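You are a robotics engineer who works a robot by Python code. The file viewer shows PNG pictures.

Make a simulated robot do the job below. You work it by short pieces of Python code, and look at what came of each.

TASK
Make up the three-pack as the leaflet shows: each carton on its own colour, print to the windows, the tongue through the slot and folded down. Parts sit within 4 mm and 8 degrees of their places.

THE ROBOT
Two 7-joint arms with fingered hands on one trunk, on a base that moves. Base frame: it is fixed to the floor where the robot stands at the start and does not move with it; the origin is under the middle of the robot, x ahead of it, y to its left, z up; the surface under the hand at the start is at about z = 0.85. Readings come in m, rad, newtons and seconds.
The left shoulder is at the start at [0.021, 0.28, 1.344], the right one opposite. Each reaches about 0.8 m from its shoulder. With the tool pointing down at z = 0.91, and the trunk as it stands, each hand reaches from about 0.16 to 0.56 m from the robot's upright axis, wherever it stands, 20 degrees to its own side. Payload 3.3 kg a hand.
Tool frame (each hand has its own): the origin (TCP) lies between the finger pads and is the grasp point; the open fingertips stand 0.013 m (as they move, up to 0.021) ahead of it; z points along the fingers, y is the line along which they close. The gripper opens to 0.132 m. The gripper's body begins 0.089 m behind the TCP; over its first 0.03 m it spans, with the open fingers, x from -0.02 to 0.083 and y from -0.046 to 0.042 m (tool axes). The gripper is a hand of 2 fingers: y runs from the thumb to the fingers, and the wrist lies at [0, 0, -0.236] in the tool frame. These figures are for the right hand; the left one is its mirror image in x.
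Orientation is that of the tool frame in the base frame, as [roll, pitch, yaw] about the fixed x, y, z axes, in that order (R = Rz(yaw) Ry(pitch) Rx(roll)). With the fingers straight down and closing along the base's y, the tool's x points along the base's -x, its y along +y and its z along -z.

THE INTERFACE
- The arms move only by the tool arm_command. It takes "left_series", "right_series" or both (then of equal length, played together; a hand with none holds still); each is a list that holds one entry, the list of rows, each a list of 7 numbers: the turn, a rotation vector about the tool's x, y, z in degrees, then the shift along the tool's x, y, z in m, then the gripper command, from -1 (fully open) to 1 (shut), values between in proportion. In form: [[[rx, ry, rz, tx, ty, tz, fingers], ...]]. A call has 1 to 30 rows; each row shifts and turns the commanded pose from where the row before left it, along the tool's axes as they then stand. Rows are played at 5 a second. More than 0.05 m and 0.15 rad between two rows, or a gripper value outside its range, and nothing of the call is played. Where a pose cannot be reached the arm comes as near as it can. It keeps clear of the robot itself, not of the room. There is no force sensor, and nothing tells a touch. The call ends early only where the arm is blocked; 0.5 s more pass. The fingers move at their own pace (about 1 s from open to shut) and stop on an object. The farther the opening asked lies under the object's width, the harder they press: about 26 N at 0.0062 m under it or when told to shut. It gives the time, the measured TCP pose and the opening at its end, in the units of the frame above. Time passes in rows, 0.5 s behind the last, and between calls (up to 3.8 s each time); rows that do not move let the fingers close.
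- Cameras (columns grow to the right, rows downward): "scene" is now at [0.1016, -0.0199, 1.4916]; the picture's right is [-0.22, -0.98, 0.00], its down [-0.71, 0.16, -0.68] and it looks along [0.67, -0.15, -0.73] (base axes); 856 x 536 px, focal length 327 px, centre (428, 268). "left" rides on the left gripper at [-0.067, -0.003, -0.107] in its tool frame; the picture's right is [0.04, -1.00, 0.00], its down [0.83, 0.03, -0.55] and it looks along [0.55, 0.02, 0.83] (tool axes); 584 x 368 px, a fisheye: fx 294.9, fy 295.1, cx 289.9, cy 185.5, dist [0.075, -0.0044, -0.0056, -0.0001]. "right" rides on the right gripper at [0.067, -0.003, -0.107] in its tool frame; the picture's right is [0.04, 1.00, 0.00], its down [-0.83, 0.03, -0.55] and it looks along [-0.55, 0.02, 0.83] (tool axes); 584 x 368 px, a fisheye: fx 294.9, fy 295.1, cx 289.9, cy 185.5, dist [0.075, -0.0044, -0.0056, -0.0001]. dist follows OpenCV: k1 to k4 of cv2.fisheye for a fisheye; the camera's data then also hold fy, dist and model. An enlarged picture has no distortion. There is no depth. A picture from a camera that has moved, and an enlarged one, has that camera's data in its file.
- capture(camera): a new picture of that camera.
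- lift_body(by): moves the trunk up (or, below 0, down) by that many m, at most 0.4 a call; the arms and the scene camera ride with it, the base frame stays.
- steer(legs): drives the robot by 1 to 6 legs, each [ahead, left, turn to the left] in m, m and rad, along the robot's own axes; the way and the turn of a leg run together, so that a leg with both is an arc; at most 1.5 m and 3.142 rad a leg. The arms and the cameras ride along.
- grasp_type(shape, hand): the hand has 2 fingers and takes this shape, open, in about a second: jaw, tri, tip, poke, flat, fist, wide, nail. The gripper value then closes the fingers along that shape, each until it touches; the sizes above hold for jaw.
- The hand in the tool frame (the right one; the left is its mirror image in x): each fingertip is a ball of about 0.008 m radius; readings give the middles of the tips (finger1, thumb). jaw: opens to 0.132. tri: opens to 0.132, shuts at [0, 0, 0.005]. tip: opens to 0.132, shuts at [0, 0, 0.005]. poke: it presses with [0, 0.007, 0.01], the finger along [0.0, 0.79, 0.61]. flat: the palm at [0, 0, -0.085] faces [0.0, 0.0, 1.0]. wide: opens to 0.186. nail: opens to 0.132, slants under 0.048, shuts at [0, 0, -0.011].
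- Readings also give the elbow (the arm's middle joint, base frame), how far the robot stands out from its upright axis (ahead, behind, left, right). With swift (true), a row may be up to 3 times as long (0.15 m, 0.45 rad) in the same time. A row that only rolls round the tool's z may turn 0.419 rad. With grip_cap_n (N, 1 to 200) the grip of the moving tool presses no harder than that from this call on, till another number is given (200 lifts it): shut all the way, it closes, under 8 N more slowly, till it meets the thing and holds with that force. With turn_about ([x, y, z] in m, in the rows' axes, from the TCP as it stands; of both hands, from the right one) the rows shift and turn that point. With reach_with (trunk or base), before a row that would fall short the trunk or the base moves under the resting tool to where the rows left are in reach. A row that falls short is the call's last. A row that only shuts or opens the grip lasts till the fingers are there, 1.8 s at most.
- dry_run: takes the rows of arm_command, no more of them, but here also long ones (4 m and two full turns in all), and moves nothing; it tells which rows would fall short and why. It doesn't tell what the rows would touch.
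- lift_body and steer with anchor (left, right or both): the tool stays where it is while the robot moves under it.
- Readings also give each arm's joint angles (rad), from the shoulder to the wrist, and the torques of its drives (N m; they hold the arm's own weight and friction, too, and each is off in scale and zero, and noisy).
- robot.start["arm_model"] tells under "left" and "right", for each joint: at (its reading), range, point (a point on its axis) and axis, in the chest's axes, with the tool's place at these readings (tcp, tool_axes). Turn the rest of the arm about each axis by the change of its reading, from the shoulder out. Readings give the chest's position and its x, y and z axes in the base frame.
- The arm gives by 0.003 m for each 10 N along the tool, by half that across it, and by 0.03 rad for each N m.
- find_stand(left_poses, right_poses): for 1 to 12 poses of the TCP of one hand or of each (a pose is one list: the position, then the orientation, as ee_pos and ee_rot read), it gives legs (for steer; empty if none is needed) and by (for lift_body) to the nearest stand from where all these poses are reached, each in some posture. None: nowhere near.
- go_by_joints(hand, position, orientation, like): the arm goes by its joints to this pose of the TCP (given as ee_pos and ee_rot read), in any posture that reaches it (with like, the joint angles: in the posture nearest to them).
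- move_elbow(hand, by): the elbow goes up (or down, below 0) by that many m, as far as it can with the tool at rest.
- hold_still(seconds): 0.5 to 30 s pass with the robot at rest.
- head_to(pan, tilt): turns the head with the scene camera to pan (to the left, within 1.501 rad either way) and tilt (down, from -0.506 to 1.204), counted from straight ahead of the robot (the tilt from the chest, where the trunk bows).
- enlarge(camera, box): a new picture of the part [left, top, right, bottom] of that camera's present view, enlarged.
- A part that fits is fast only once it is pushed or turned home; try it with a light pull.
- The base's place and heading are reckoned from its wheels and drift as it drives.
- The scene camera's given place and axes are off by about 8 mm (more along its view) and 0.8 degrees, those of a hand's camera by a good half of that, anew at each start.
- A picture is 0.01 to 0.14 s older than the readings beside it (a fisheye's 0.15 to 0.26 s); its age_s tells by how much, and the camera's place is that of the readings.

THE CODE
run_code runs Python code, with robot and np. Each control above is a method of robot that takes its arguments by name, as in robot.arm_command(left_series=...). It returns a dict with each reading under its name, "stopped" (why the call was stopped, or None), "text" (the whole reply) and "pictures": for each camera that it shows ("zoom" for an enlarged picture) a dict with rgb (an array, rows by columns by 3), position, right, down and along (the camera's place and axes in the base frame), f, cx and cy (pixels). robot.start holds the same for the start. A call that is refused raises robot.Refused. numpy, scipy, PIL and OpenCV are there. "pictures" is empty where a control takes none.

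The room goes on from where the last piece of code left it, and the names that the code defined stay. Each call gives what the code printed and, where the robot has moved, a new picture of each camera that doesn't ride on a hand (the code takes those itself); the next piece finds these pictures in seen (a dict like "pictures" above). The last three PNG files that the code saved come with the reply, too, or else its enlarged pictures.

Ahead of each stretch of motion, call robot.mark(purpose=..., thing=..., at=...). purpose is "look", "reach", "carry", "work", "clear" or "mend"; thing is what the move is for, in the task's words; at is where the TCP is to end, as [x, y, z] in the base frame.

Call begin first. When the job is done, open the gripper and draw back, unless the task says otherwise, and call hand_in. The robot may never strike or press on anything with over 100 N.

Request:
begin()

```text
The code runs in /workdir/runs/start0.
time: 0.0
left_ee_pos: [0.3989, 0.0919, 1.1276]
left_ee_rot: [3.141, -0.001, -3.141]
left_gripper_width: 0.132
left_shape: jaw
left_fingertips: [[0.0002, 0.0739, 0.0047], [0.0011, -0.0748, 0.0051]]
left_joint angles: [2.033, 0.058, -1.913, 1.508, -1.288, 0.475, -1.703]
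left_joint torques: [13.26, 1.46, 4.67, -2.07, -0.01, 0.02, 0.01]
left_elbow: [0.2865, 0.2694, 1.4638]
right_ee_pos: [0.2908, -0.189, 1.1616]
right_ee_rot: [-3.142, -0.001, 3.139]
right_gripper_width: 0.1319
right_shape: jaw
right_fingertips: [[0.0001, 0.074, 0.0052], [0.0, -0.074, 0.0056]]
right_joint angles: [2.07, 0.501, -1.599, 2.244, -1.457, 0.468, 1.766]
right_joint torques: [10.58, -0.07, 4.54, -1.87, 0.08, 0.08, 0.01]
right_elbow: [0.2582, -0.3948, 1.4729]
trunk travel left (down, up): [-0.625, 0.136]
robot x, y, heading: [0.0014, 0.0003, -0.002]
stands out: [0.49, 0.28, 0.342, 0.452]
chest position: [0.0069, -0.0008, 1.3437]
chest axes: [[1.0, 0.0, -0.007], [0.0, 1.0, 0.0007], [0.007, -0.0007, 1.0]]
head pan, tilt: [-0.218, 0.817]
at 0 s; pictures: scene
```

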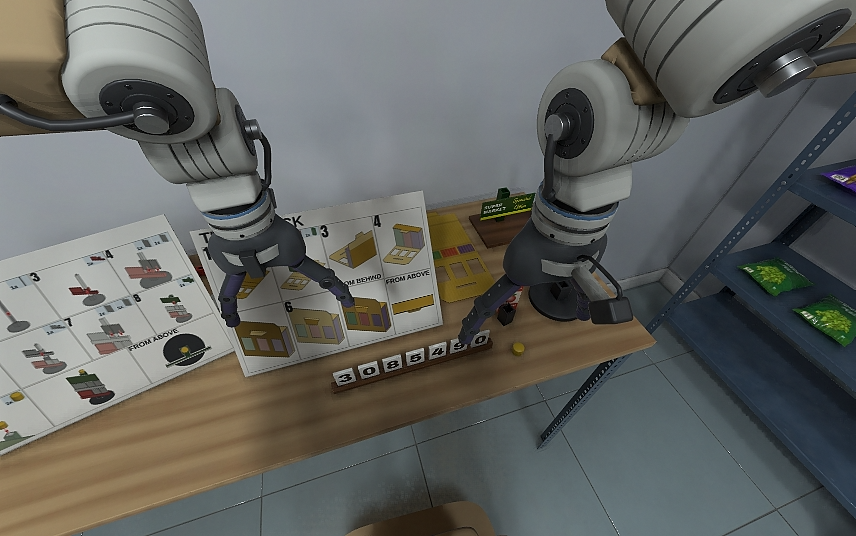

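```python
from PIL import Image
import json
print(robot.start.keys())
print(robot.start['arm_model'])
def save(p,name):
    Image.fromarray(p['rgb']).save(name)
r=robot.enlarge(camera='scene',box=[185,180,455,385]); save(r['pictures']['zoom'],'a.png')
print({k:v for k,v in r['pictures']['zoom'].items() if k!='rgb'}, r['pictures']['zoom']['rgb'].shape)
r=robot.enlarge(camera='scene',box=[400,170,660,380]); save(r['pictures']['zoom'],'b.png')
l=robot.capture(camera='left')['pictures']['left']; rr=robot.capture(camera='right')['pictures']['right']
Image.fromarray(np.vstack([l['rgb'],rr['rgb']])).save('c.png')
```

```text
dict_keys(['stopped', 'text', 'time', 'left_ee_pos', 'left_ee_rot', 'left_gripper_width', 'left_shape', 'left_fingertips', 'left_joint angles', 'left_joint torques', 'left_elbow', 'right_ee_pos', 'right_ee_rot', 'right_gripper_width', 'right_shape', 'right_fingertips', 'right_joint angles', 'right_joint torques', 'right_elbow', 'trunk travel left (down, up)', 'robot x, y, heading', 'stands out', 'chest position', 'chest axes', 'head pan, tilt', 'pictures', 'arm_model'])
{'left': {'at': [2.03331, 0.05794, -1.91218, 1.50762, -1.28823, 0.47421, -1.70292], 'range': [[-1.15192, 2.96706], [-0.40143, 2.56563], [-2.56563, 2.56563], [0.03491, 2.51327], [-1.46608, 1.46608], [-2.00713, 2.00713], [-3.00197, 3.00197]], 'point': [[0.0149, 0.2151, 0.0008], [0.0149, 0.2812, 0.0008], [0.0929, 0.2862, 0.04], [0.2803, 0.2715, 0.1237], [0.3556, 0.0896, 0.0883], [0.3883, 0.0938, 0.0257], [0.3888, 0.0938, -0.0293]], 'axis': [[0.0, -1.0, 0.0007], [-0.4495, 0.0006, 0.8933], [-0.8918, -0.0582, -0.4487], [0.4063, 0.3336, -0.8507], [-0.8774, -0.1175, -0.4651], [-0.1317, 0.9913, -0.002], [-0.0098, 0.0007, 1.0]], 'slides': [False, False, False, False, False, False, False], 'tcp': [0.3906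, 0.0936, -0.2106], 'tool_axes': [[-1.0, 0.0001, -0.0098], [0.0001, 1.0, -0.0007], [0.0098, -0.0007, -1.0]]}, 'right': {'at': [2.06944, 0.50056, -1.59837, 2.24467, -1.45805, 0.4674, 1.7661], 'range': [[-1.15192, 2.96706], [-0.40143, 2.56563], [-2.56563, 2.56563], [0.03491, 2.51327], [-1.46608, 1.46608], [-2.00713, 2.00713], [-3.00197, 3.00197]], 'point': [[0.0149, -0.2132, 0.0011], [0.0149, -0.2793, 0.0011], [0.0821, -0.3212, 0.0381], [0.2511, -0.3941, 0.1301], [0.2479, -0.1943, 0.1228], [0.2798, -0.1882, 0.0599], [0.2804, -0.1882, 0.0049]], 'axis': [[0.0, -1.0, 0.0007], [0.4815, -0.0006, -0.8764], [0.7689, -0.4797, 0.4228], [-0.4698, 0.0248, 0.8824], [0.8715, 0.1724, 0.4591], [-0.1927, 0.9812, -0.0027], [0.0099, -0.0008, -1.0]], 'slides': [False, False, False, False, False, False, False], 'tcp': [0.2822, -0.1884, -0.1764], 'tool_axes': [[-1.0, 0.0013, -0.0099], [0.0013, 1.0, -0.0008], [0.0099, -0.0008, -1.0]]}}
{'position': array([ 0.1016, -0.0199,  1.4916]), 'right': array([-2.167e-01, -9.762e-01,  1.000e-04]), 'down': array([-0.714 ,  0.1584, -0.682 ]), 'along': array([ 0.6658, -0.1479, -0.7313]), 'f': 855.6, 'cx': 710.4, 'cy': 230.1, 'age_s': 0.086} (536, 856, 3)
at 0 s; pictures: a.png, b.png, c.png
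```

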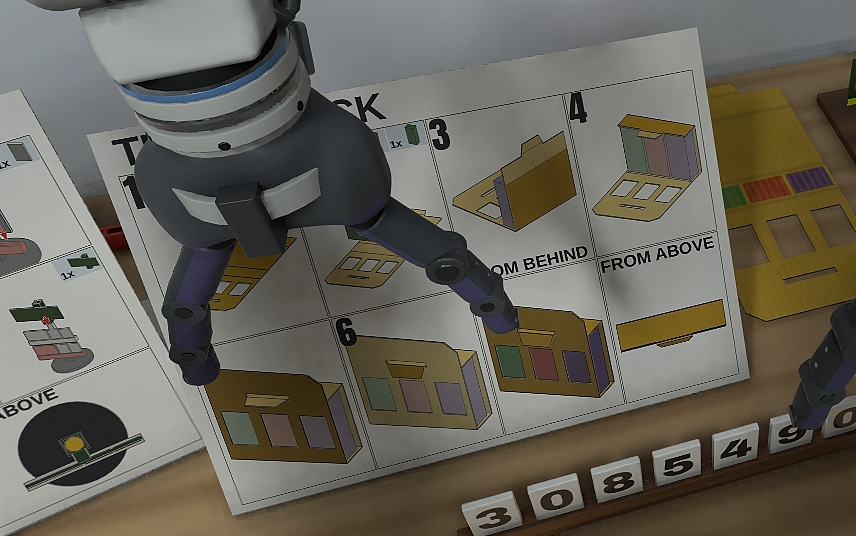

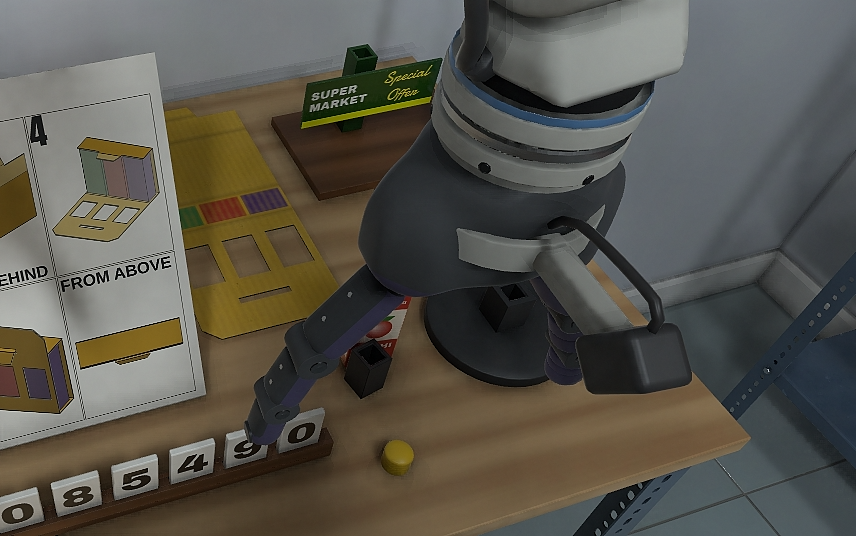

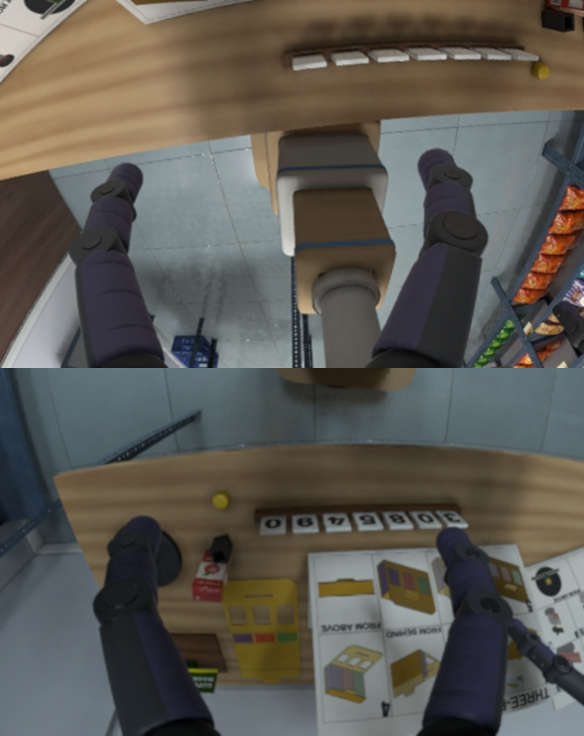

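```python
def zoom(cam,box,name):
    r=robot.enlarge(camera=cam,box=box); p=r['pictures']['zoom']; save(p,name); return p
p=zoom('right',[170,160,400,330],'a.png')
p=zoom('right',[300,160,584,368],'b.png')
p=zoom('scene',[280,220,450,350],'c.png')
```

```text
at 0 s; pictures: a.png, b.png, c.png
```

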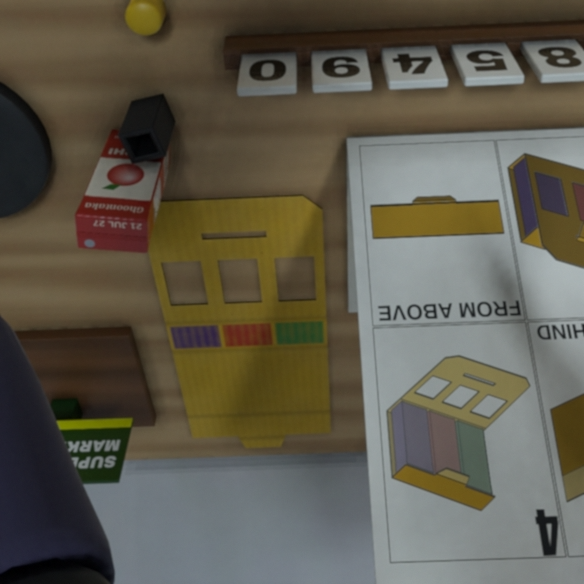

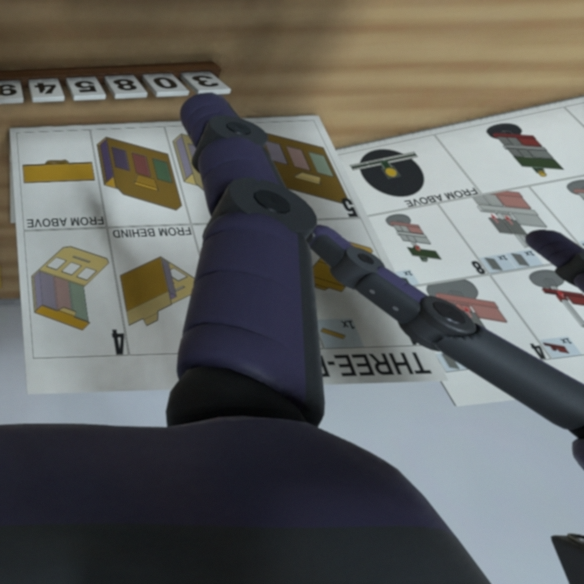

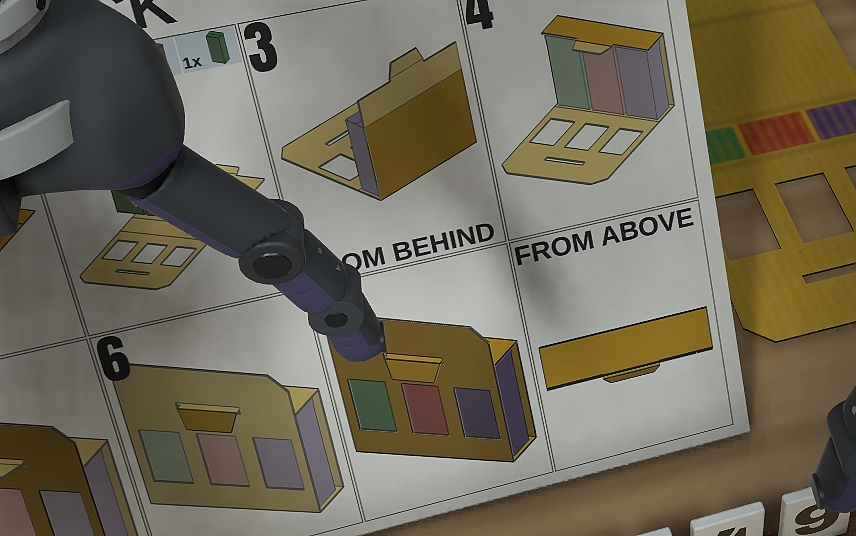

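```python
robot.mark(purpose='look',thing='cartons',at=[0.2908,-0.189,1.1616])
r=robot.head_to(pan=0.7,tilt=0.7); print(r.keys())
if r['pictures']: save(r['pictures']['scene'],'a.png')
```

```text
dict_keys(['stopped', 'text', 'time', 'left_ee_pos', 'left_ee_rot', 'left_gripper_width', 'left_shape', 'left_fingertips', 'left_joint angles', 'left_joint torques', 'left_elbow', 'right_ee_pos', 'right_ee_rot', 'right_gripper_width', 'right_shape', 'right_fingertips', 'right_joint angles', 'right_joint torques', 'right_elbow', 'trunk travel left (down, up)', 'robot x, y, heading', 'stands out', 'chest position', 'chest axes', 'head pan, tilt', 'pictures'])
at 2 s; pictures: scene
```

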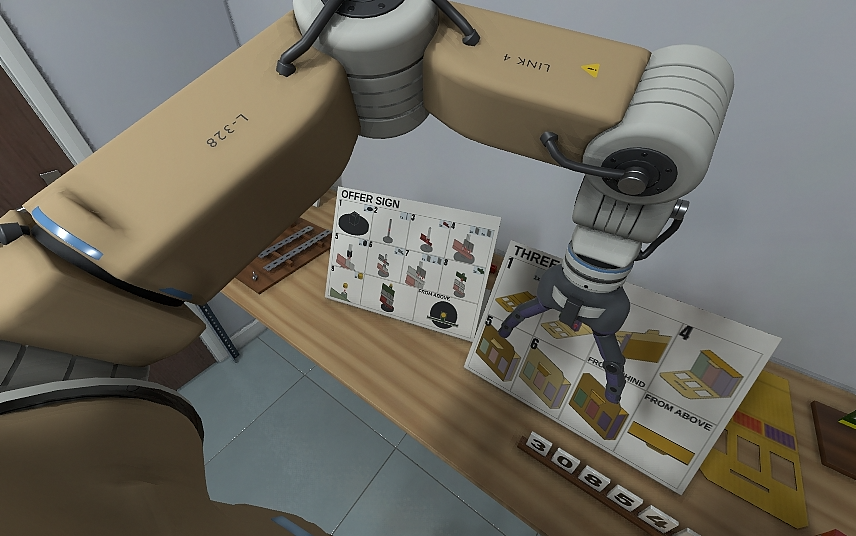

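```python
S1=seen['scene']
p=zoom('scene',[200,150,400,320],'a.png')
p=zoom('scene',[450,230,720,460],'b.png')
p=zoom('left',[0,0,584,368],'c.png')
```

```text
at 2 s; pictures: a.png, b.png, c.png
```

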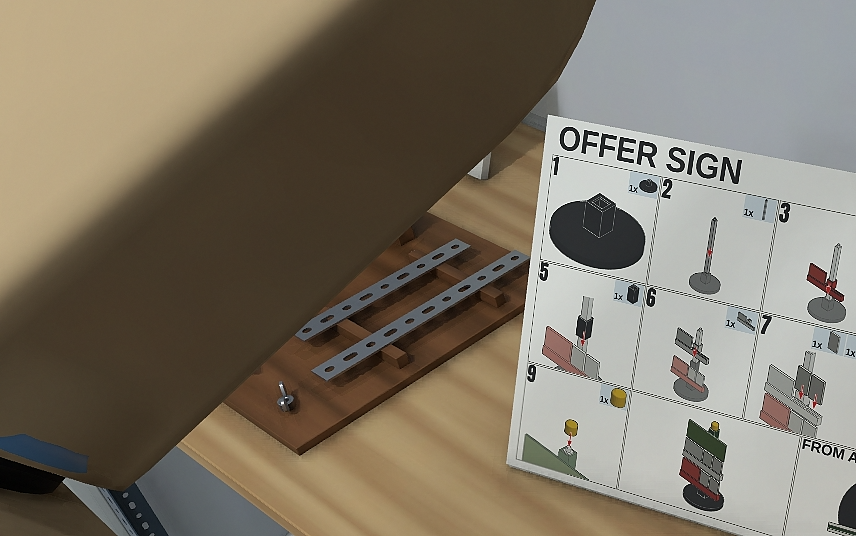

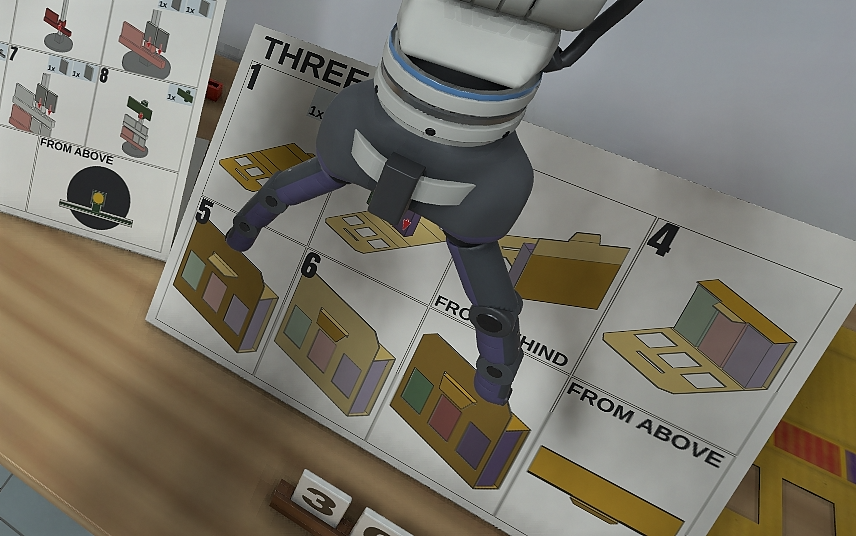

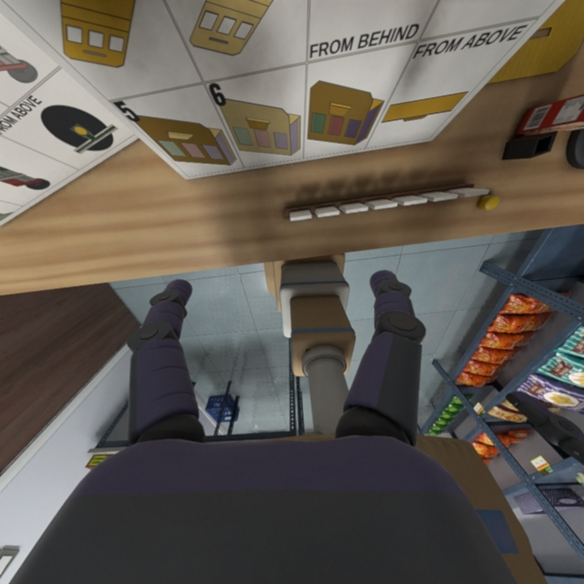

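```python
p=zoom('right',[0,0,300,368],'a.png')
p=zoom('left',[400,0,584,200],'b.png')
p=zoom('right',[400,0,584,368],'c.png')
```

```text
at 2 s; pictures: a.png, b.png, c.png
```

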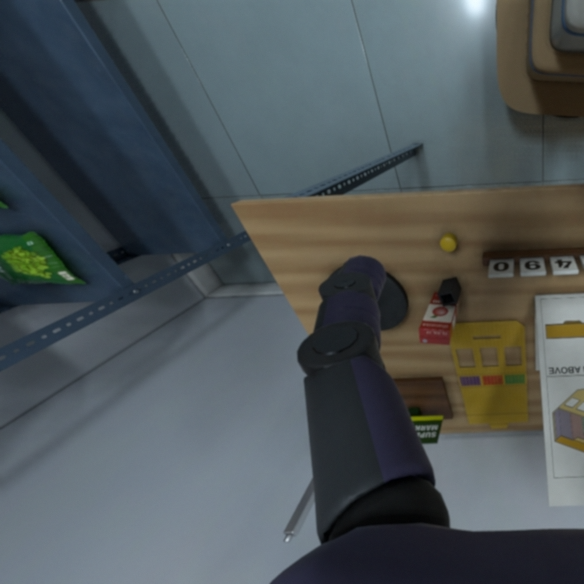

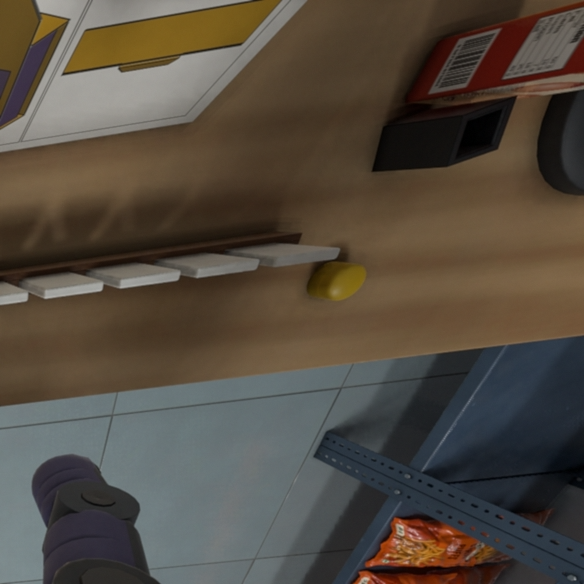

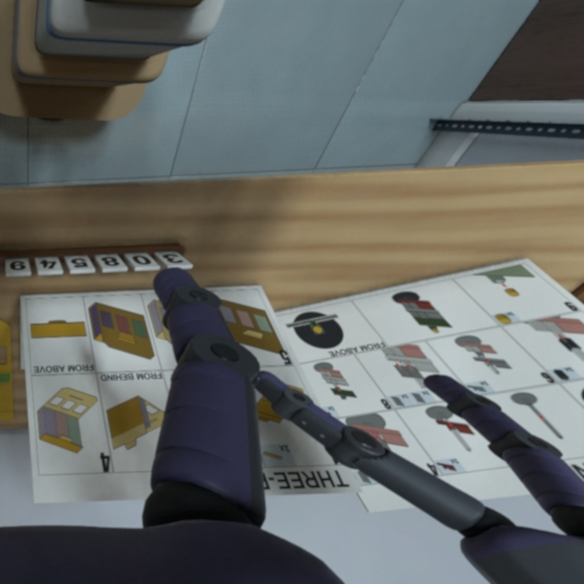

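```python
import cv2
from scipy.spatial.transform import Rotation as Rot
np.set_printoptions(precision=4,suppress=True)
def ray(p,u,v):
    if p.get('model') and 'fish' in str(p.get('model')):
        K=np.array([[p['f'],0,p['cx']],[0,p.get('fy',p['f']),p['cy']],[0,0,1.]])
        x,y=cv2.fisheye.undistortPoints(np.array([[[u,v]]],float),K,np.array(p['dist'],float))[0,0]
    else:
        x=(u-p['cx'])/p['f']; y=(v-p['cy'])/p.get('fy',p['f'])
    d=np.array(p['right'])*x+np.array(p['down'])*y+np.array(p['along'])
    return np.array(p['position']),d/np.linalg.norm(d)
def hit(p,u,v,z=0.85):
    o,d=ray(p,u,v); return o+d*(z-o[2])/d[2]
def proj(p,X):
    X=np.atleast_2d(X)-np.array(p['position'])
    c=np.stack([X@p['right'],X@p['down'],X@p['along']],1)
    if p.get('model') and 'fish' in str(p.get('model')):
        r=np.hypot(c[:,0],c[:,1]); th=np.arctan2(r,c[:,2]); k=p['dist']
        td=th*(1+k[0]*th**2+k[1]*th**4+k[2]*th**6+k[3]*th**8)
        return np.stack([p['f']*td*c[:,0]/r+p['cx'],p.get('fy',p['f'])*td*c[:,1]/r+p['cy']],1)
    return np.stack([p['f']*c[:,0]/c[:,2]+p['cx'],p.get('fy',p['f'])*c[:,1]/c[:,2]+p['cy']],1)
def tri(obs):
    A=np.zeros((3,3));b=np.zeros(3);rs=[]
    for p,u,v in obs:
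        o,d=ray(p,u,v); M=np.eye(3)-np.outer(d,d); A+=M;b+=M@o; rs.append((o,M))
    X=np.linalg.solve(A,b); return X,[float(np.linalg.norm(M@(X-o))) for o,M in rs]
S0=robot.start['pictures']['scene']
print({k:v for k,v in l.items() if k!='rgb'})
for n,(u,v) in dict(tableFR=(655,343),tableF=(300,463),tableF0=(0,536),leafBL=(246,376),leafBR=(442,324),leaf2BR=(234,351),rackL=(333,392),rackR=(493,348),cap=(518,352),blankFR=(490,289),blankFL=(449,302),blankBR=(455,212),back=(470,203),red=(197,265),post=(505,325)).items():
    print(n,hit(S0,u,v))
for n,(u,v) in dict(leaf2BL=(325,297),white=(335,192),board=(260,293),tablecorner=(222,290)).items():
    print(n,hit(S1,u,v))
print('leaf TR',tri([(S0,423,191),(S1,781,337)]))
print('leaf TL',tri([(S0,190,232),(S1,514,241)]))
print('leaf BR',tri([(S0,442,324),(S1,681,494)]))
```

```text
{'position': array([0.4656, 0.0903, 1.235 ]), 'right': array([-0.0423, -0.9991, -0.0013]), 'down': array([-0.832 ,  0.0345,  0.5538]), 'along': array([-0.5533,  0.0244, -0.8326]), 'f': 294.9, 'cx': 289.9, 'cy': 185.5, 'fy': 295.1, 'dist': array([ 0.075 , -0.0044, -0.0056, -0.0001]), 'model': 'fisheye', 'age_s': 0.165}
tableFR [ 0.3559 -0.5901  0.85  ]
tableF [0.2849 0.1653 0.85  ]
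tableF0 [0.2829 0.6062 0.85  ]
leafBL [0.471  0.2802 0.85  ]
leafBR [ 0.5059 -0.1429  0.85  ]
leaf2BR [0.5366 0.3143 0.85  ]
rackL [0.3986 0.1069 0.85  ]
rackR [ 0.4218 -0.2365  0.85  ]
cap [ 0.401  -0.2859  0.85  ]
blankFR [ 0.5808 -0.287   0.85  ]
blankFL [ 0.5637 -0.1751  0.85  ]
blankBR [ 0.9056 -0.2867  0.85  ]
back [ 0.9414 -0.348   0.85  ]
red [0.8319 0.4578 0.85  ]
post [ 0.4717 -0.2841  0.85  ]
leaf2BL [0.3941 0.6973 0.85  ]
white [0.8034 1.1843 0.85  ]
board [0.2851 0.8518 0.85  ]
tablecorner [0.2212 0.9469 0.85  ]
leaf TR (array([ 0.5878, -0.1189,  1.1585]), [0.001293810490393982, 0.0012938104903939527])
leaf TL (array([0.5398, 0.2454, 1.1709]), [0.0014913571947588516, 0.0014913571947587723])
leaf BR (array([ 0.4459, -0.1255,  0.9386]), [0.0034396846325837767, 0.0034396846325837607])
at 2 s; pictures: none, as the robot has not moved
```

```python
Z1=zoom('right',[190,190,330,330],'a.png')
Z2=zoom('left',[400,0,584,100],'b.png')
Z3=zoom('scene',[700,350,856,536],'c.png')
```

```text
at 2 s; pictures: a.png, b.png, c.png
```

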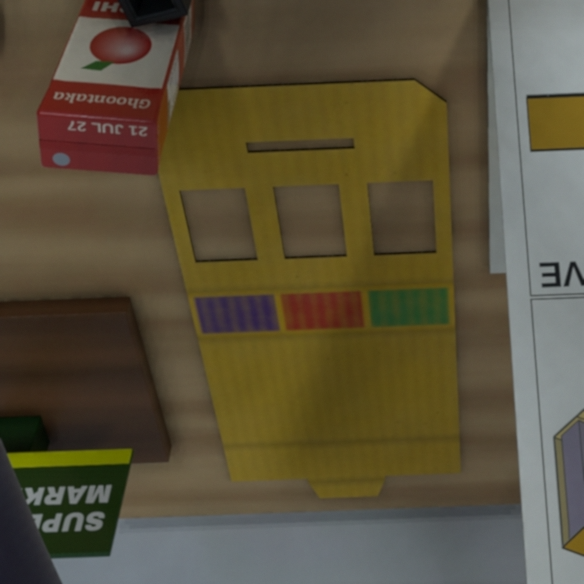

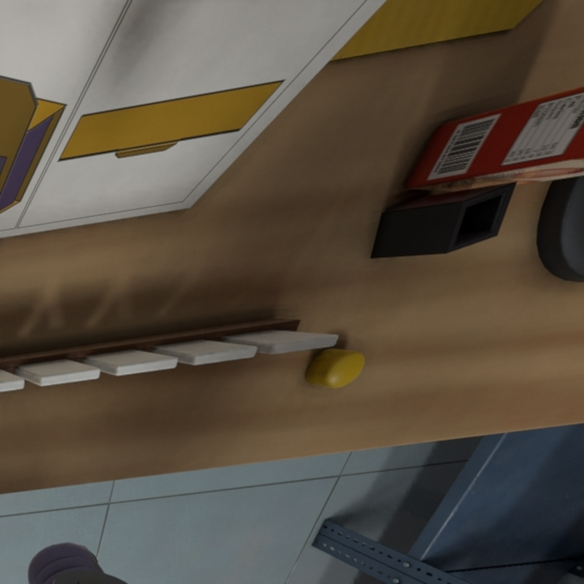

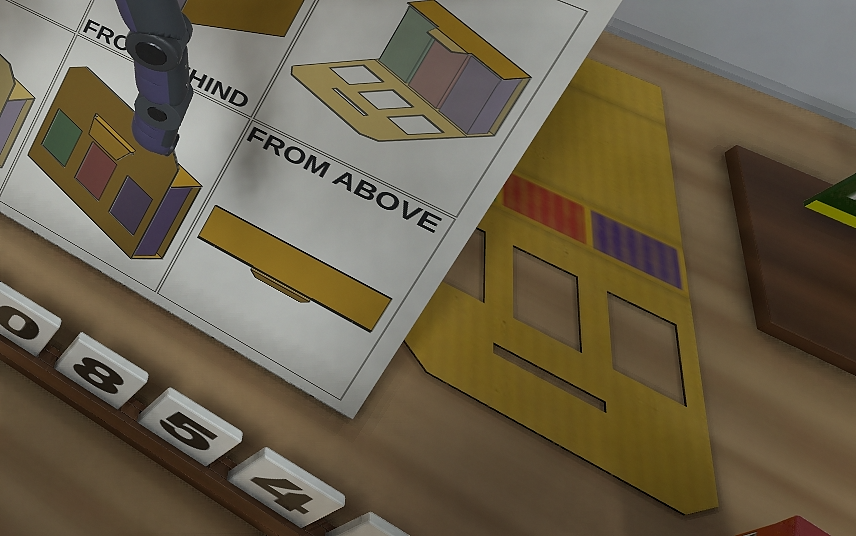

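```python
pairs={'slotL near':((354,139),(493,343)),'slotR near':((246,143),(606,401)),'winR near R':((180,191),(686,407)),'winR far R':((196,262),(678,324)),'winR far L':((257,259),(607,291)),'FL':((415,79),(427,373)),'purple farR':((201,333),(679,251)),'topR':((230,480),(663,88))}
for n,(a,b) in pairs.items():
    print(n,tri([(Z1,*a),(Z3,*b)]),hit(Z1,*a),hit(Z3,*b))
for n,a in dict(FL=(415,79),FL2=(447,102),foldL1=(452,282),foldR1=(187,292),foldL2=(455,329),foldR2=(197,339),lidL=(459,437),lidR=(224,446),topL=(461,471),topR=(230,480),tongL0=(386,476),tongR0=(305,479),tongL=(379,495),tongR=(318,497),back=(300,513)).items(): print(n,hit(Z1,*a))
```

```text
slotL near (array([ 0.5869, -0.2079,  0.8604]), [0.0018583817703778063, 0.0018583817703777415]) [ 0.5936 -0.2079  0.85  ] [ 0.5973 -0.2131  0.85  ]
slotR near (array([ 0.5909, -0.2605,  0.8615]), [0.0022822025392896074, 0.0022822025392896413]) [ 0.5983 -0.2617  0.85  ] [ 0.6028 -0.2676  0.85  ]
winR near R (array([ 0.6115, -0.2918,  0.8714]), [5.834604127973216e-05, 5.834604127949724e-05]) [ 0.6323 -0.2972  0.85  ] [ 0.6293 -0.3038  0.85  ]
winR far R (array([ 0.6656, -0.2888,  0.8691]), [0.001390777052987755, 0.001390777052987736]) [ 0.6848 -0.2927  0.85  ] [ 0.6849 -0.3004  0.85  ]
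winR far L (array([ 0.666 , -0.2576,  0.8651]), [0.000912281885882168, 0.0009122818858821438]) [ 0.6813 -0.2597  0.85  ] [ 0.6809 -0.2658  0.85  ]
FL (array([ 0.5423, -0.1793,  0.8643]), [0.0006661086701700651, 0.000666108670170044]) [ 0.5545 -0.1789  0.85  ] [ 0.5517 -0.1844  0.85  ]
purple farR (array([ 0.7245, -0.2908,  0.8667]), [0.0014507283821042242, 0.0014507283821039167]) [ 0.743  -0.2941  0.85  ] [ 0.7431 -0.3012  0.85  ]
topR (array([ 0.8761, -0.2853,  0.859 ]), [0.0029846529640566565, 0.002984652964056675]) [ 0.8854 -0.2854  0.85  ] [ 0.8913 -0.2928  0.85  ]
FL [ 0.5545 -0.1789  0.85  ]
FL2 [ 0.5682 -0.1629  0.85  ]
foldL1 [ 0.6955 -0.1534  0.85  ]
foldR1 [ 0.7089 -0.2994  0.85  ]
foldL2 [ 0.7344 -0.1495  0.85  ]
foldR2 [ 0.7483 -0.2967  0.85  ]
lidL [ 0.835  -0.1414  0.85  ]
lidR [ 0.8494 -0.2871  0.85  ]
topL [ 0.8704 -0.138   0.85  ]
topR [ 0.8854 -0.2854  0.85  ]
tongL0 [ 0.8775 -0.1856  0.85  ]
tongR0 [ 0.8826 -0.2373  0.85  ]
tongL [ 0.8986 -0.1896  0.85  ]
tongR [ 0.9022 -0.2292  0.85  ]
back [ 0.9209 -0.2413  0.85  ]
at 2 s; pictures: none, as the robot has not moved
```

```python
from scipy.spatial.transform import Slerp
from scipy.interpolate import PchipInterpolator
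ST={'r':r}
def upd(r):
    ST['r']=r; return r
def pose(h,r=None):
    r=r or ST['r']
    return np.array(r[h+'_ee_pos'],float),Rot.from_euler('xyz',r[h+'_ee_rot']).as_matrix()
GR={'left':-1.0,'right':-1.0}
def gval(w): return float(np.clip(1-2*w/0.132,-1,1))
def Rzy(z,y):
    z=np.array(z,float); z/=np.linalg.norm(z); y=np.array(y,float); y-=z*(y@z); y/=np.linalg.norm(y)
    return np.stack([np.cross(y,z),y,z],1)
def rows_from(poses,p0,R0):
    rows=[]
    for p,R,g in poses:
        rv=Rot.from_matrix(R0.T@R).as_rotvec(); t=R0.T@(p-p0)
        rows.append([*map(float,np.degrees(rv)),*map(float,t),float(g)]); p0,R0=p,R
    return rows
def plan(h,wps,v=0.035,w=0.11,n=None,start=None,ease=True):
    p0,R0=start or pose(h)
    P=[p0];Rs=[R0];G=[GR[h]]
    for wp in wps:
        P.append(np.array(wp[0],float) if wp[0] is not None else P[-1]); Rs.append(wp[1] if wp[1] is not None else Rs[-1]); G.append(wp[2] if len(wp)>2 and wp[2] is not None else G[-1])
    s=[0]
    for i in range(1,len(P)):
        s.append(s[-1]+max(np.linalg.norm(P[i]-P[i-1])/v,np.linalg.norm(Rot.from_matrix(Rs[i-1].T@Rs[i]).as_rotvec())/w,1e-3))
    s=np.array(s); N=n or int(np.ceil(s[-1]+(1.5 if ease else 0)))
    N=max(N,1)
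    if ease and N>3:
        wts=np.ones(N); wts[0]=0.5; wts[-1]=0.35; wts[-2]=0.75
    else: wts=np.ones(N)
    tt=np.clip(np.cumsum(wts)/wts.sum()*s[-1],0,s[-1])
    fp=PchipInterpolator(s,np.array(P)); fr=Slerp(s,Rot.from_matrix(np.array(Rs)))
    return [(fp(t),fr(t).as_matrix(),float(np.interp(t,s,G))) for t in tt]
def report(r):
    print('stopped',r['stopped'],'t',r['time'])
    for h in ('left','right'):
        print(h,np.array(r[h+'_ee_pos']),np.array(r[h+'_ee_rot']),'w',r[h+'_gripper_width'],'q',r[h+'_joint angles'],'elb',r[h+'_elbow'])
    print('base',r['robot x, y, heading'],'chest',r['chest position'],r['chest axes'][2],r['trunk travel left (down, up)'])
def play(L=None,R=None,dry=False,**kw):
    ser={}
    N=max(len(L or []),len(R or []))
    for h,ps in (('left',L),('right',R)):
        if ps:
            ps=list(ps)+[ps[-1]]*(N-len(ps)); ser[h]=rows_from(ps,*pose(h))
    for i in range(0,N,30):
        a={h+'_series':[v[i:i+30]] for h,v in ser.items()}
        if dry:
            d=robot.dry_run(**a); print(d['text']); return d
        r=upd(robot.arm_command(**a,**kw))
        if r['stopped']: break
    for h,ps in (('left',L),('right',R)):
        if ps:
            GR[h]=ps[-1][2]; p,Rm=pose(h)
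            print(h,'err mm',(p-ps[-1][0])*1000,'deg',np.degrees(Rot.from_matrix(Rm@ps[-1][1].T).as_rotvec()))
    report(r); return r
a=np.radians(45)
Rl=Rzy([np.sin(a),0,-np.cos(a)],[0,1,0])
L=plan('left',[([0.44,0.17,1.26],Rzy([0.35,0,-0.9],[0,1,0])),([0.66,0.30,1.30],Rl)])
print(len(L)); d=play(L=L,dry=True)
```

```text
14
every row is in reach
left fingertips at the last pose, as now bent (base frame): [[0.662, 0.375, 1.298], [0.662, 0.226, 1.298]]
at 2 s; pictures: scene
```

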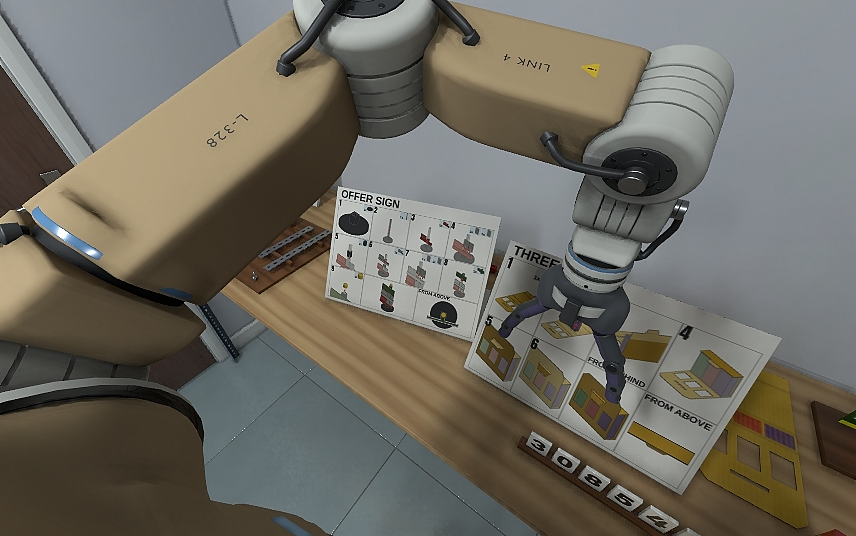

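```python
robot.mark(purpose='look',thing='cartons behind the leaflet',at=[0.66,0.30,1.30])
r=play(L=L)
def cap(c,name=None):
    p=robot.capture(camera=c)['pictures'][c]
    if name: save(p,name)
    return p
L1=cap('left','a.png')
L1z=zoom('left',[0,0,584,368],'b.png')
```

```text
left err mm [0.6 0.5 0.9] deg [ 0.0238 -0.1491 -0.1245]
stopped None t 5.6
left [0.6606 0.3005 1.3009] [3.141 0.788 3.139] w 0.132 q [2.227, 0.408, -2.196, 1.136, -0.895, 0.15, -2.321] elb [0.2482, 0.3737, 1.4999]
right [ 0.29   -0.1877  1.1617] [-3.142 -0.003  3.139] w 0.1319 q [2.068, 0.501, -1.599, 2.244, -1.457, 0.468, 1.766] elb [0.2581, -0.3932, 1.4687]
base [0.0014, 0.0003, -0.002] chest [0.0058, 0.0019, 1.3432] [0.0071, 0.0003, 1.0] [-0.625, 0.136]
at 6 s; pictures: scene, a.png, b.png
```

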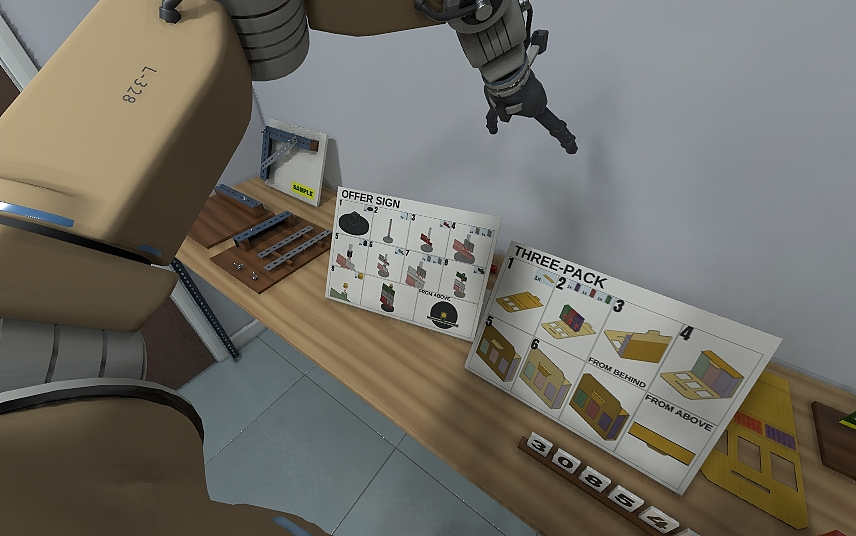

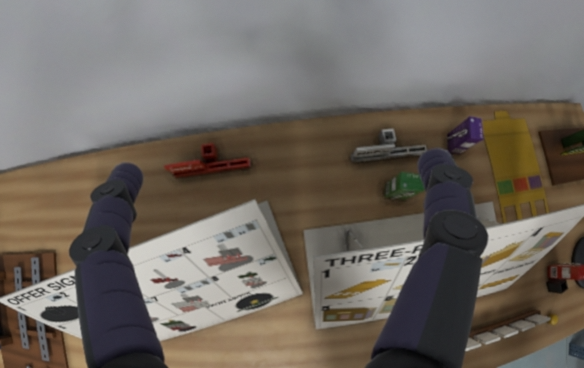

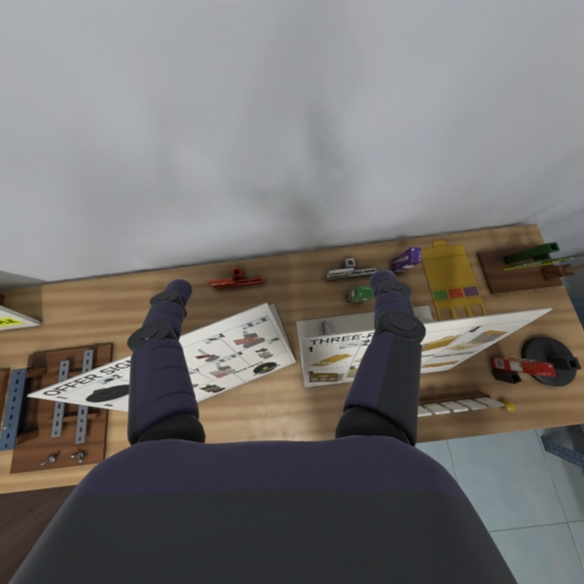

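```python
Za=zoom('left',[340,90,520,240],'a.png')
Zb=zoom('scene',[490,260,630,360],'b.png')
Zc=zoom('left',[450,90,584,240],'c.png')
```

```text
at 6 s; pictures: a.png, b.png, c.png
```

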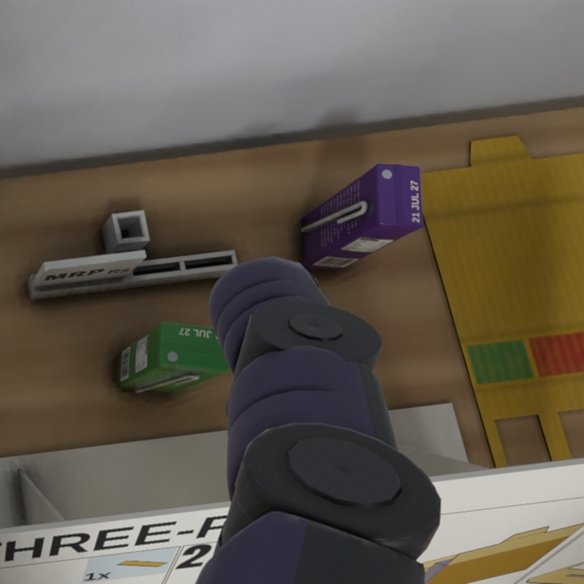

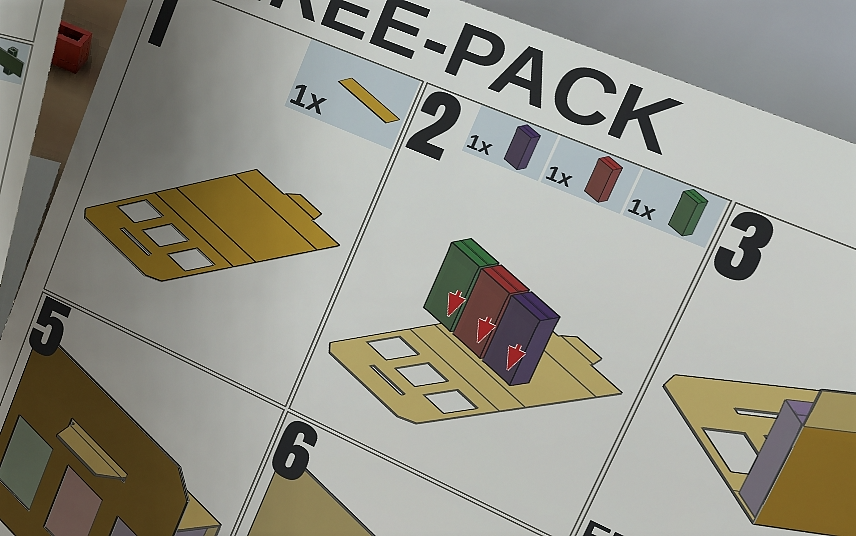

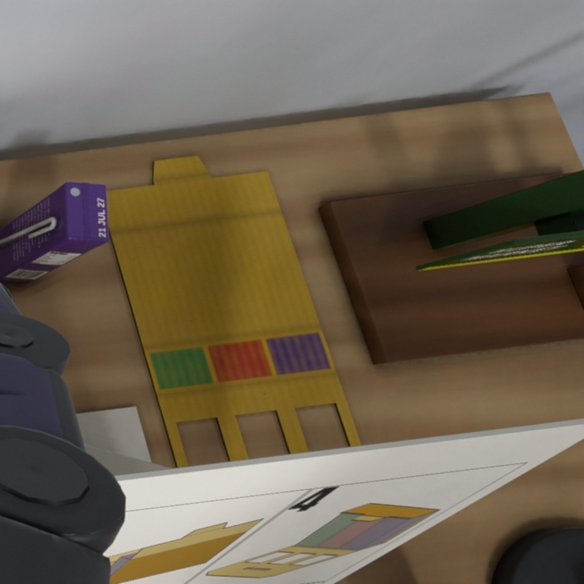

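```python
pairs={'topR':((230,480),(268,171)),'tongL':((379,495),(155,160)),'tongR':((318,497),(199,155)),'green nearL':((447,288),(161,390)),'purple farR':((201,333),(320,332)),'purple nearR':((194,297),(331,368)),'winL farL':((437,253),(176,422)),'winR farR':((196,262),(336,404)),'board FL':((130,298),(384,354))}
for n,(a,b) in pairs.items():
    print(n,tri([(Z1,*a),(Zc,*b)]),hit(Z1,*a),hit(Zc,*b))
for z in (0.85,0.86):
  print(z)
  for n,a in dict(pb1=(301,220),pb2=(305,268),pb3=(345,267),gb1=(121,351),gb2=(118,388),gb3=(150,393),signL=(29,298),signR=(238,272),baseR=(453,403),back=(200,156),back2=(500,113)).items(): print(n,hit(Za,*a,z))
  for n,a in dict(pt1=(377,166),pt2=(420,166),pt3=(421,229),pt4=(380,229),gt1=(161,322),gt2=(159,366),gt3=(228,371)).items(): print(n,hit(Za,*a,z+0.10))
  for n,a in dict(t1=(40,113),t2=(158,117),t3=(158,173),t4=(41,165)).items(): print(n,hit(Z1,*a,z+0.10))
print('leaf TR',tri([(S0,423,191),(L1z,553,309)]))
print('leaf TL',tri([(S0,190,232),(L1z,305,338)]))
print('leaf BL',tri([(S0,246,376),(L1z,305,387)]))
print(hit(L1z,297,321),hit(L1z,428,306))
```

```text
topR (array([ 0.9008, -0.2891,  0.8434]), [0.0031127694208169282, 0.0031127694208171837]) [ 0.8854 -0.2854  0.85  ] [ 0.9    -0.2864  0.85  ]
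tongL (array([ 0.9144, -0.192 ,  0.8442]), [0.00410067107932341, 0.004100671079323536]) [ 0.8986 -0.1896  0.85  ] [ 0.9147 -0.1918  0.85  ]
tongR (array([ 0.9182, -0.2321,  0.8437]), [0.003568157312250108, 0.0035681573122501053]) [ 0.9022 -0.2292  0.85  ] [ 0.9177 -0.2306  0.85  ]
green nearL (array([ 0.7085, -0.1574,  0.8463]), [0.0031922262724264957, 0.0031922262724264246]) [ 0.7004 -0.1559  0.85  ] [ 0.7099 -0.1579  0.85  ]
purple farR (array([ 0.7533, -0.2977,  0.8451]), [0.003202681661955678, 0.0032026816619557075]) [ 0.743  -0.2941  0.85  ] [ 0.7541 -0.2967  0.85  ]
purple nearR (array([ 0.7225, -0.2994,  0.8451]), [0.0031370574669505563, 0.0031370574669505958]) [ 0.7128 -0.2959  0.85  ] [ 0.7234 -0.2984  0.85  ]
winL farL (array([ 0.6815, -0.1645,  0.8458]), [0.0034478618404989686, 0.0034478618404989504]) [ 0.6731 -0.1627  0.85  ] [ 0.6832 -0.1648  0.85  ]
winR farR (array([ 0.6925, -0.2958,  0.846 ]), [0.002797495010443753, 0.0027974950104437697]) [ 0.6848 -0.2927  0.85  ] [ 0.6936 -0.2953  0.85  ]
board FL (array([ 0.7303, -0.3391,  0.8451]), [0.00752713637992346, 0.007527136379923609]) [ 0.715  -0.3314  0.85  ] [ 0.7336 -0.3437  0.85  ]
0.85
pb1 [ 0.8507 -0.0422  0.85  ]
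pb2 [ 0.8097 -0.0395  0.85  ]
pb3 [ 0.8093 -0.0713  0.85  ]
gb1 [0.7469 0.1139 0.85  ]
gb2 [0.7174 0.1191 0.85  ]
gb3 [0.7125 0.0946 0.85  ]
signL [0.7932 0.1833 0.85  ]
signR [0.8085 0.0141 0.85  ]
baseR [ 0.6968 -0.136   0.85  ]
back [0.9105 0.0325 0.85  ]
back2 [ 0.9382 -0.2192  0.85  ]
pt1 [ 0.8495 -0.0399  0.95  ]
pt2 [ 0.8482 -0.0686  0.95  ]
pt3 [ 0.803  -0.0613  0.95  ]
pt4 [ 0.8041 -0.0344  0.95  ]
gt1 [0.7455 0.1177 0.95  ]
gt2 [0.7161 0.1222 0.95  ]
gt3 [0.7112 0.0783 0.95  ]
t1 [ 0.4966 -0.3208  0.95  ]
t2 [ 0.4969 -0.2771  0.95  ]
t3 [ 0.5253 -0.2796  0.95  ]
t4 [ 0.5228 -0.3243  0.95  ]
0.86
pb1 [ 0.8469 -0.0363  0.86  ]
pb2 [ 0.8067 -0.0337  0.86  ]
pb3 [ 0.8063 -0.0649  0.86  ]
gb1 [0.7449 0.1171 0.86  ]
gb2 [0.7159 0.1222 0.86  ]
gb3 [0.7111 0.0982 0.86  ]
signL [0.7904 0.1853 0.86  ]
signR [0.8054 0.019  0.86  ]
baseR [ 0.6957 -0.1285  0.86  ]
back [0.9057 0.0371 0.86  ]
back2 [ 0.9329 -0.2102  0.86  ]
pt1 [ 0.8449 -0.0328  0.96  ]
pt2 [ 0.8437 -0.0609  0.96  ]
pt3 [ 0.7994 -0.0538  0.96  ]
pt4 [ 0.8005 -0.0274  0.96  ]
gt1 [0.7431 0.1215 0.96  ]
gt2 [0.7143 0.1259 0.96  ]
gt3 [0.7095 0.0829 0.96  ]
t1 [ 0.488  -0.3167  0.96  ]
t2 [ 0.4883 -0.2744  0.96  ]
t3 [ 0.5158 -0.2768  0.96  ]
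t4 [ 0.5134 -0.3201  0.96  ]
leaf TR (array([ 0.6528, -0.1326,  1.1172]), [0.0013837998236332096, 0.001383799823633439])
leaf TL (array([0.6153, 0.2829, 1.1205]), [0.006409481875950569, 0.006409481875950596])
leaf BL (array([0.467 , 0.2712, 0.8605]), [0.0045149524630621485, 0.004514952463061983])
[0.6602 0.2826 0.85  ] [ 0.6941 -0.1329  0.85  ]
at 6 s; pictures: none, as the robot has not moved
```

```python
def eul(R): return list(map(float,Rot.from_matrix(R).as_euler('xyz')))
def P6(p,R): return [*map(float,p),*eul(R)]
def down(yaw_deg):
    a=np.radians(yaw_deg); return Rzy([0,0,-1],[np.cos(a),np.sin(a),0])   # closing line heading
for nm,kw in dict(
 place=dict(right_poses=[P6([0.73,-0.23,0.93],down(5))]),
 place2=dict(right_poses=[P6([0.73,-0.23,0.93],down(185))]),
 purple=dict(right_poses=[P6([0.826,-0.05,0.93],down(95))]),
 purpleL=dict(left_poses=[P6([0.826,-0.05,0.93],down(95))]),
 green=dict(left_poses=[P6([0.73,0.1,0.93],down(5))]),
 tongue=dict(right_poses=[P6([0.9,-0.21,0.86],down(95))]),
 ).items():
    try:
        d=robot.find_stand(**kw); print(nm,d['text'])
    except Exception as e: print(nm,e)
Zt=zoom('right',[200,0,460,120],'a.png')
```

```text
place legs: [[0.15, 0.0, 0.0], [0.0, 0.0, 0.524]]
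by: -0.1
place2 legs: [[0.15, 0.0, 0.0], [0.0, 0.0, 0.524]]
by: -0.1
purple legs: [[0.225, 0.075, 0.0], [0.0, 0.0, 0.524]]
by: -0.2
purpleL legs: [[0.225, -0.225, 0.0], [0.0, 0.0, -0.524]]
by: -0.2
green legs: [[0.15, 0.0, 0.0], [0.0, 0.0, -0.524]]
by: -0.1
tongue legs: [[0.225, 0.0, 0.0], [0.0, 0.0, 1.047]]
by: -0.2
at 6 s; pictures: scene, a.png
```

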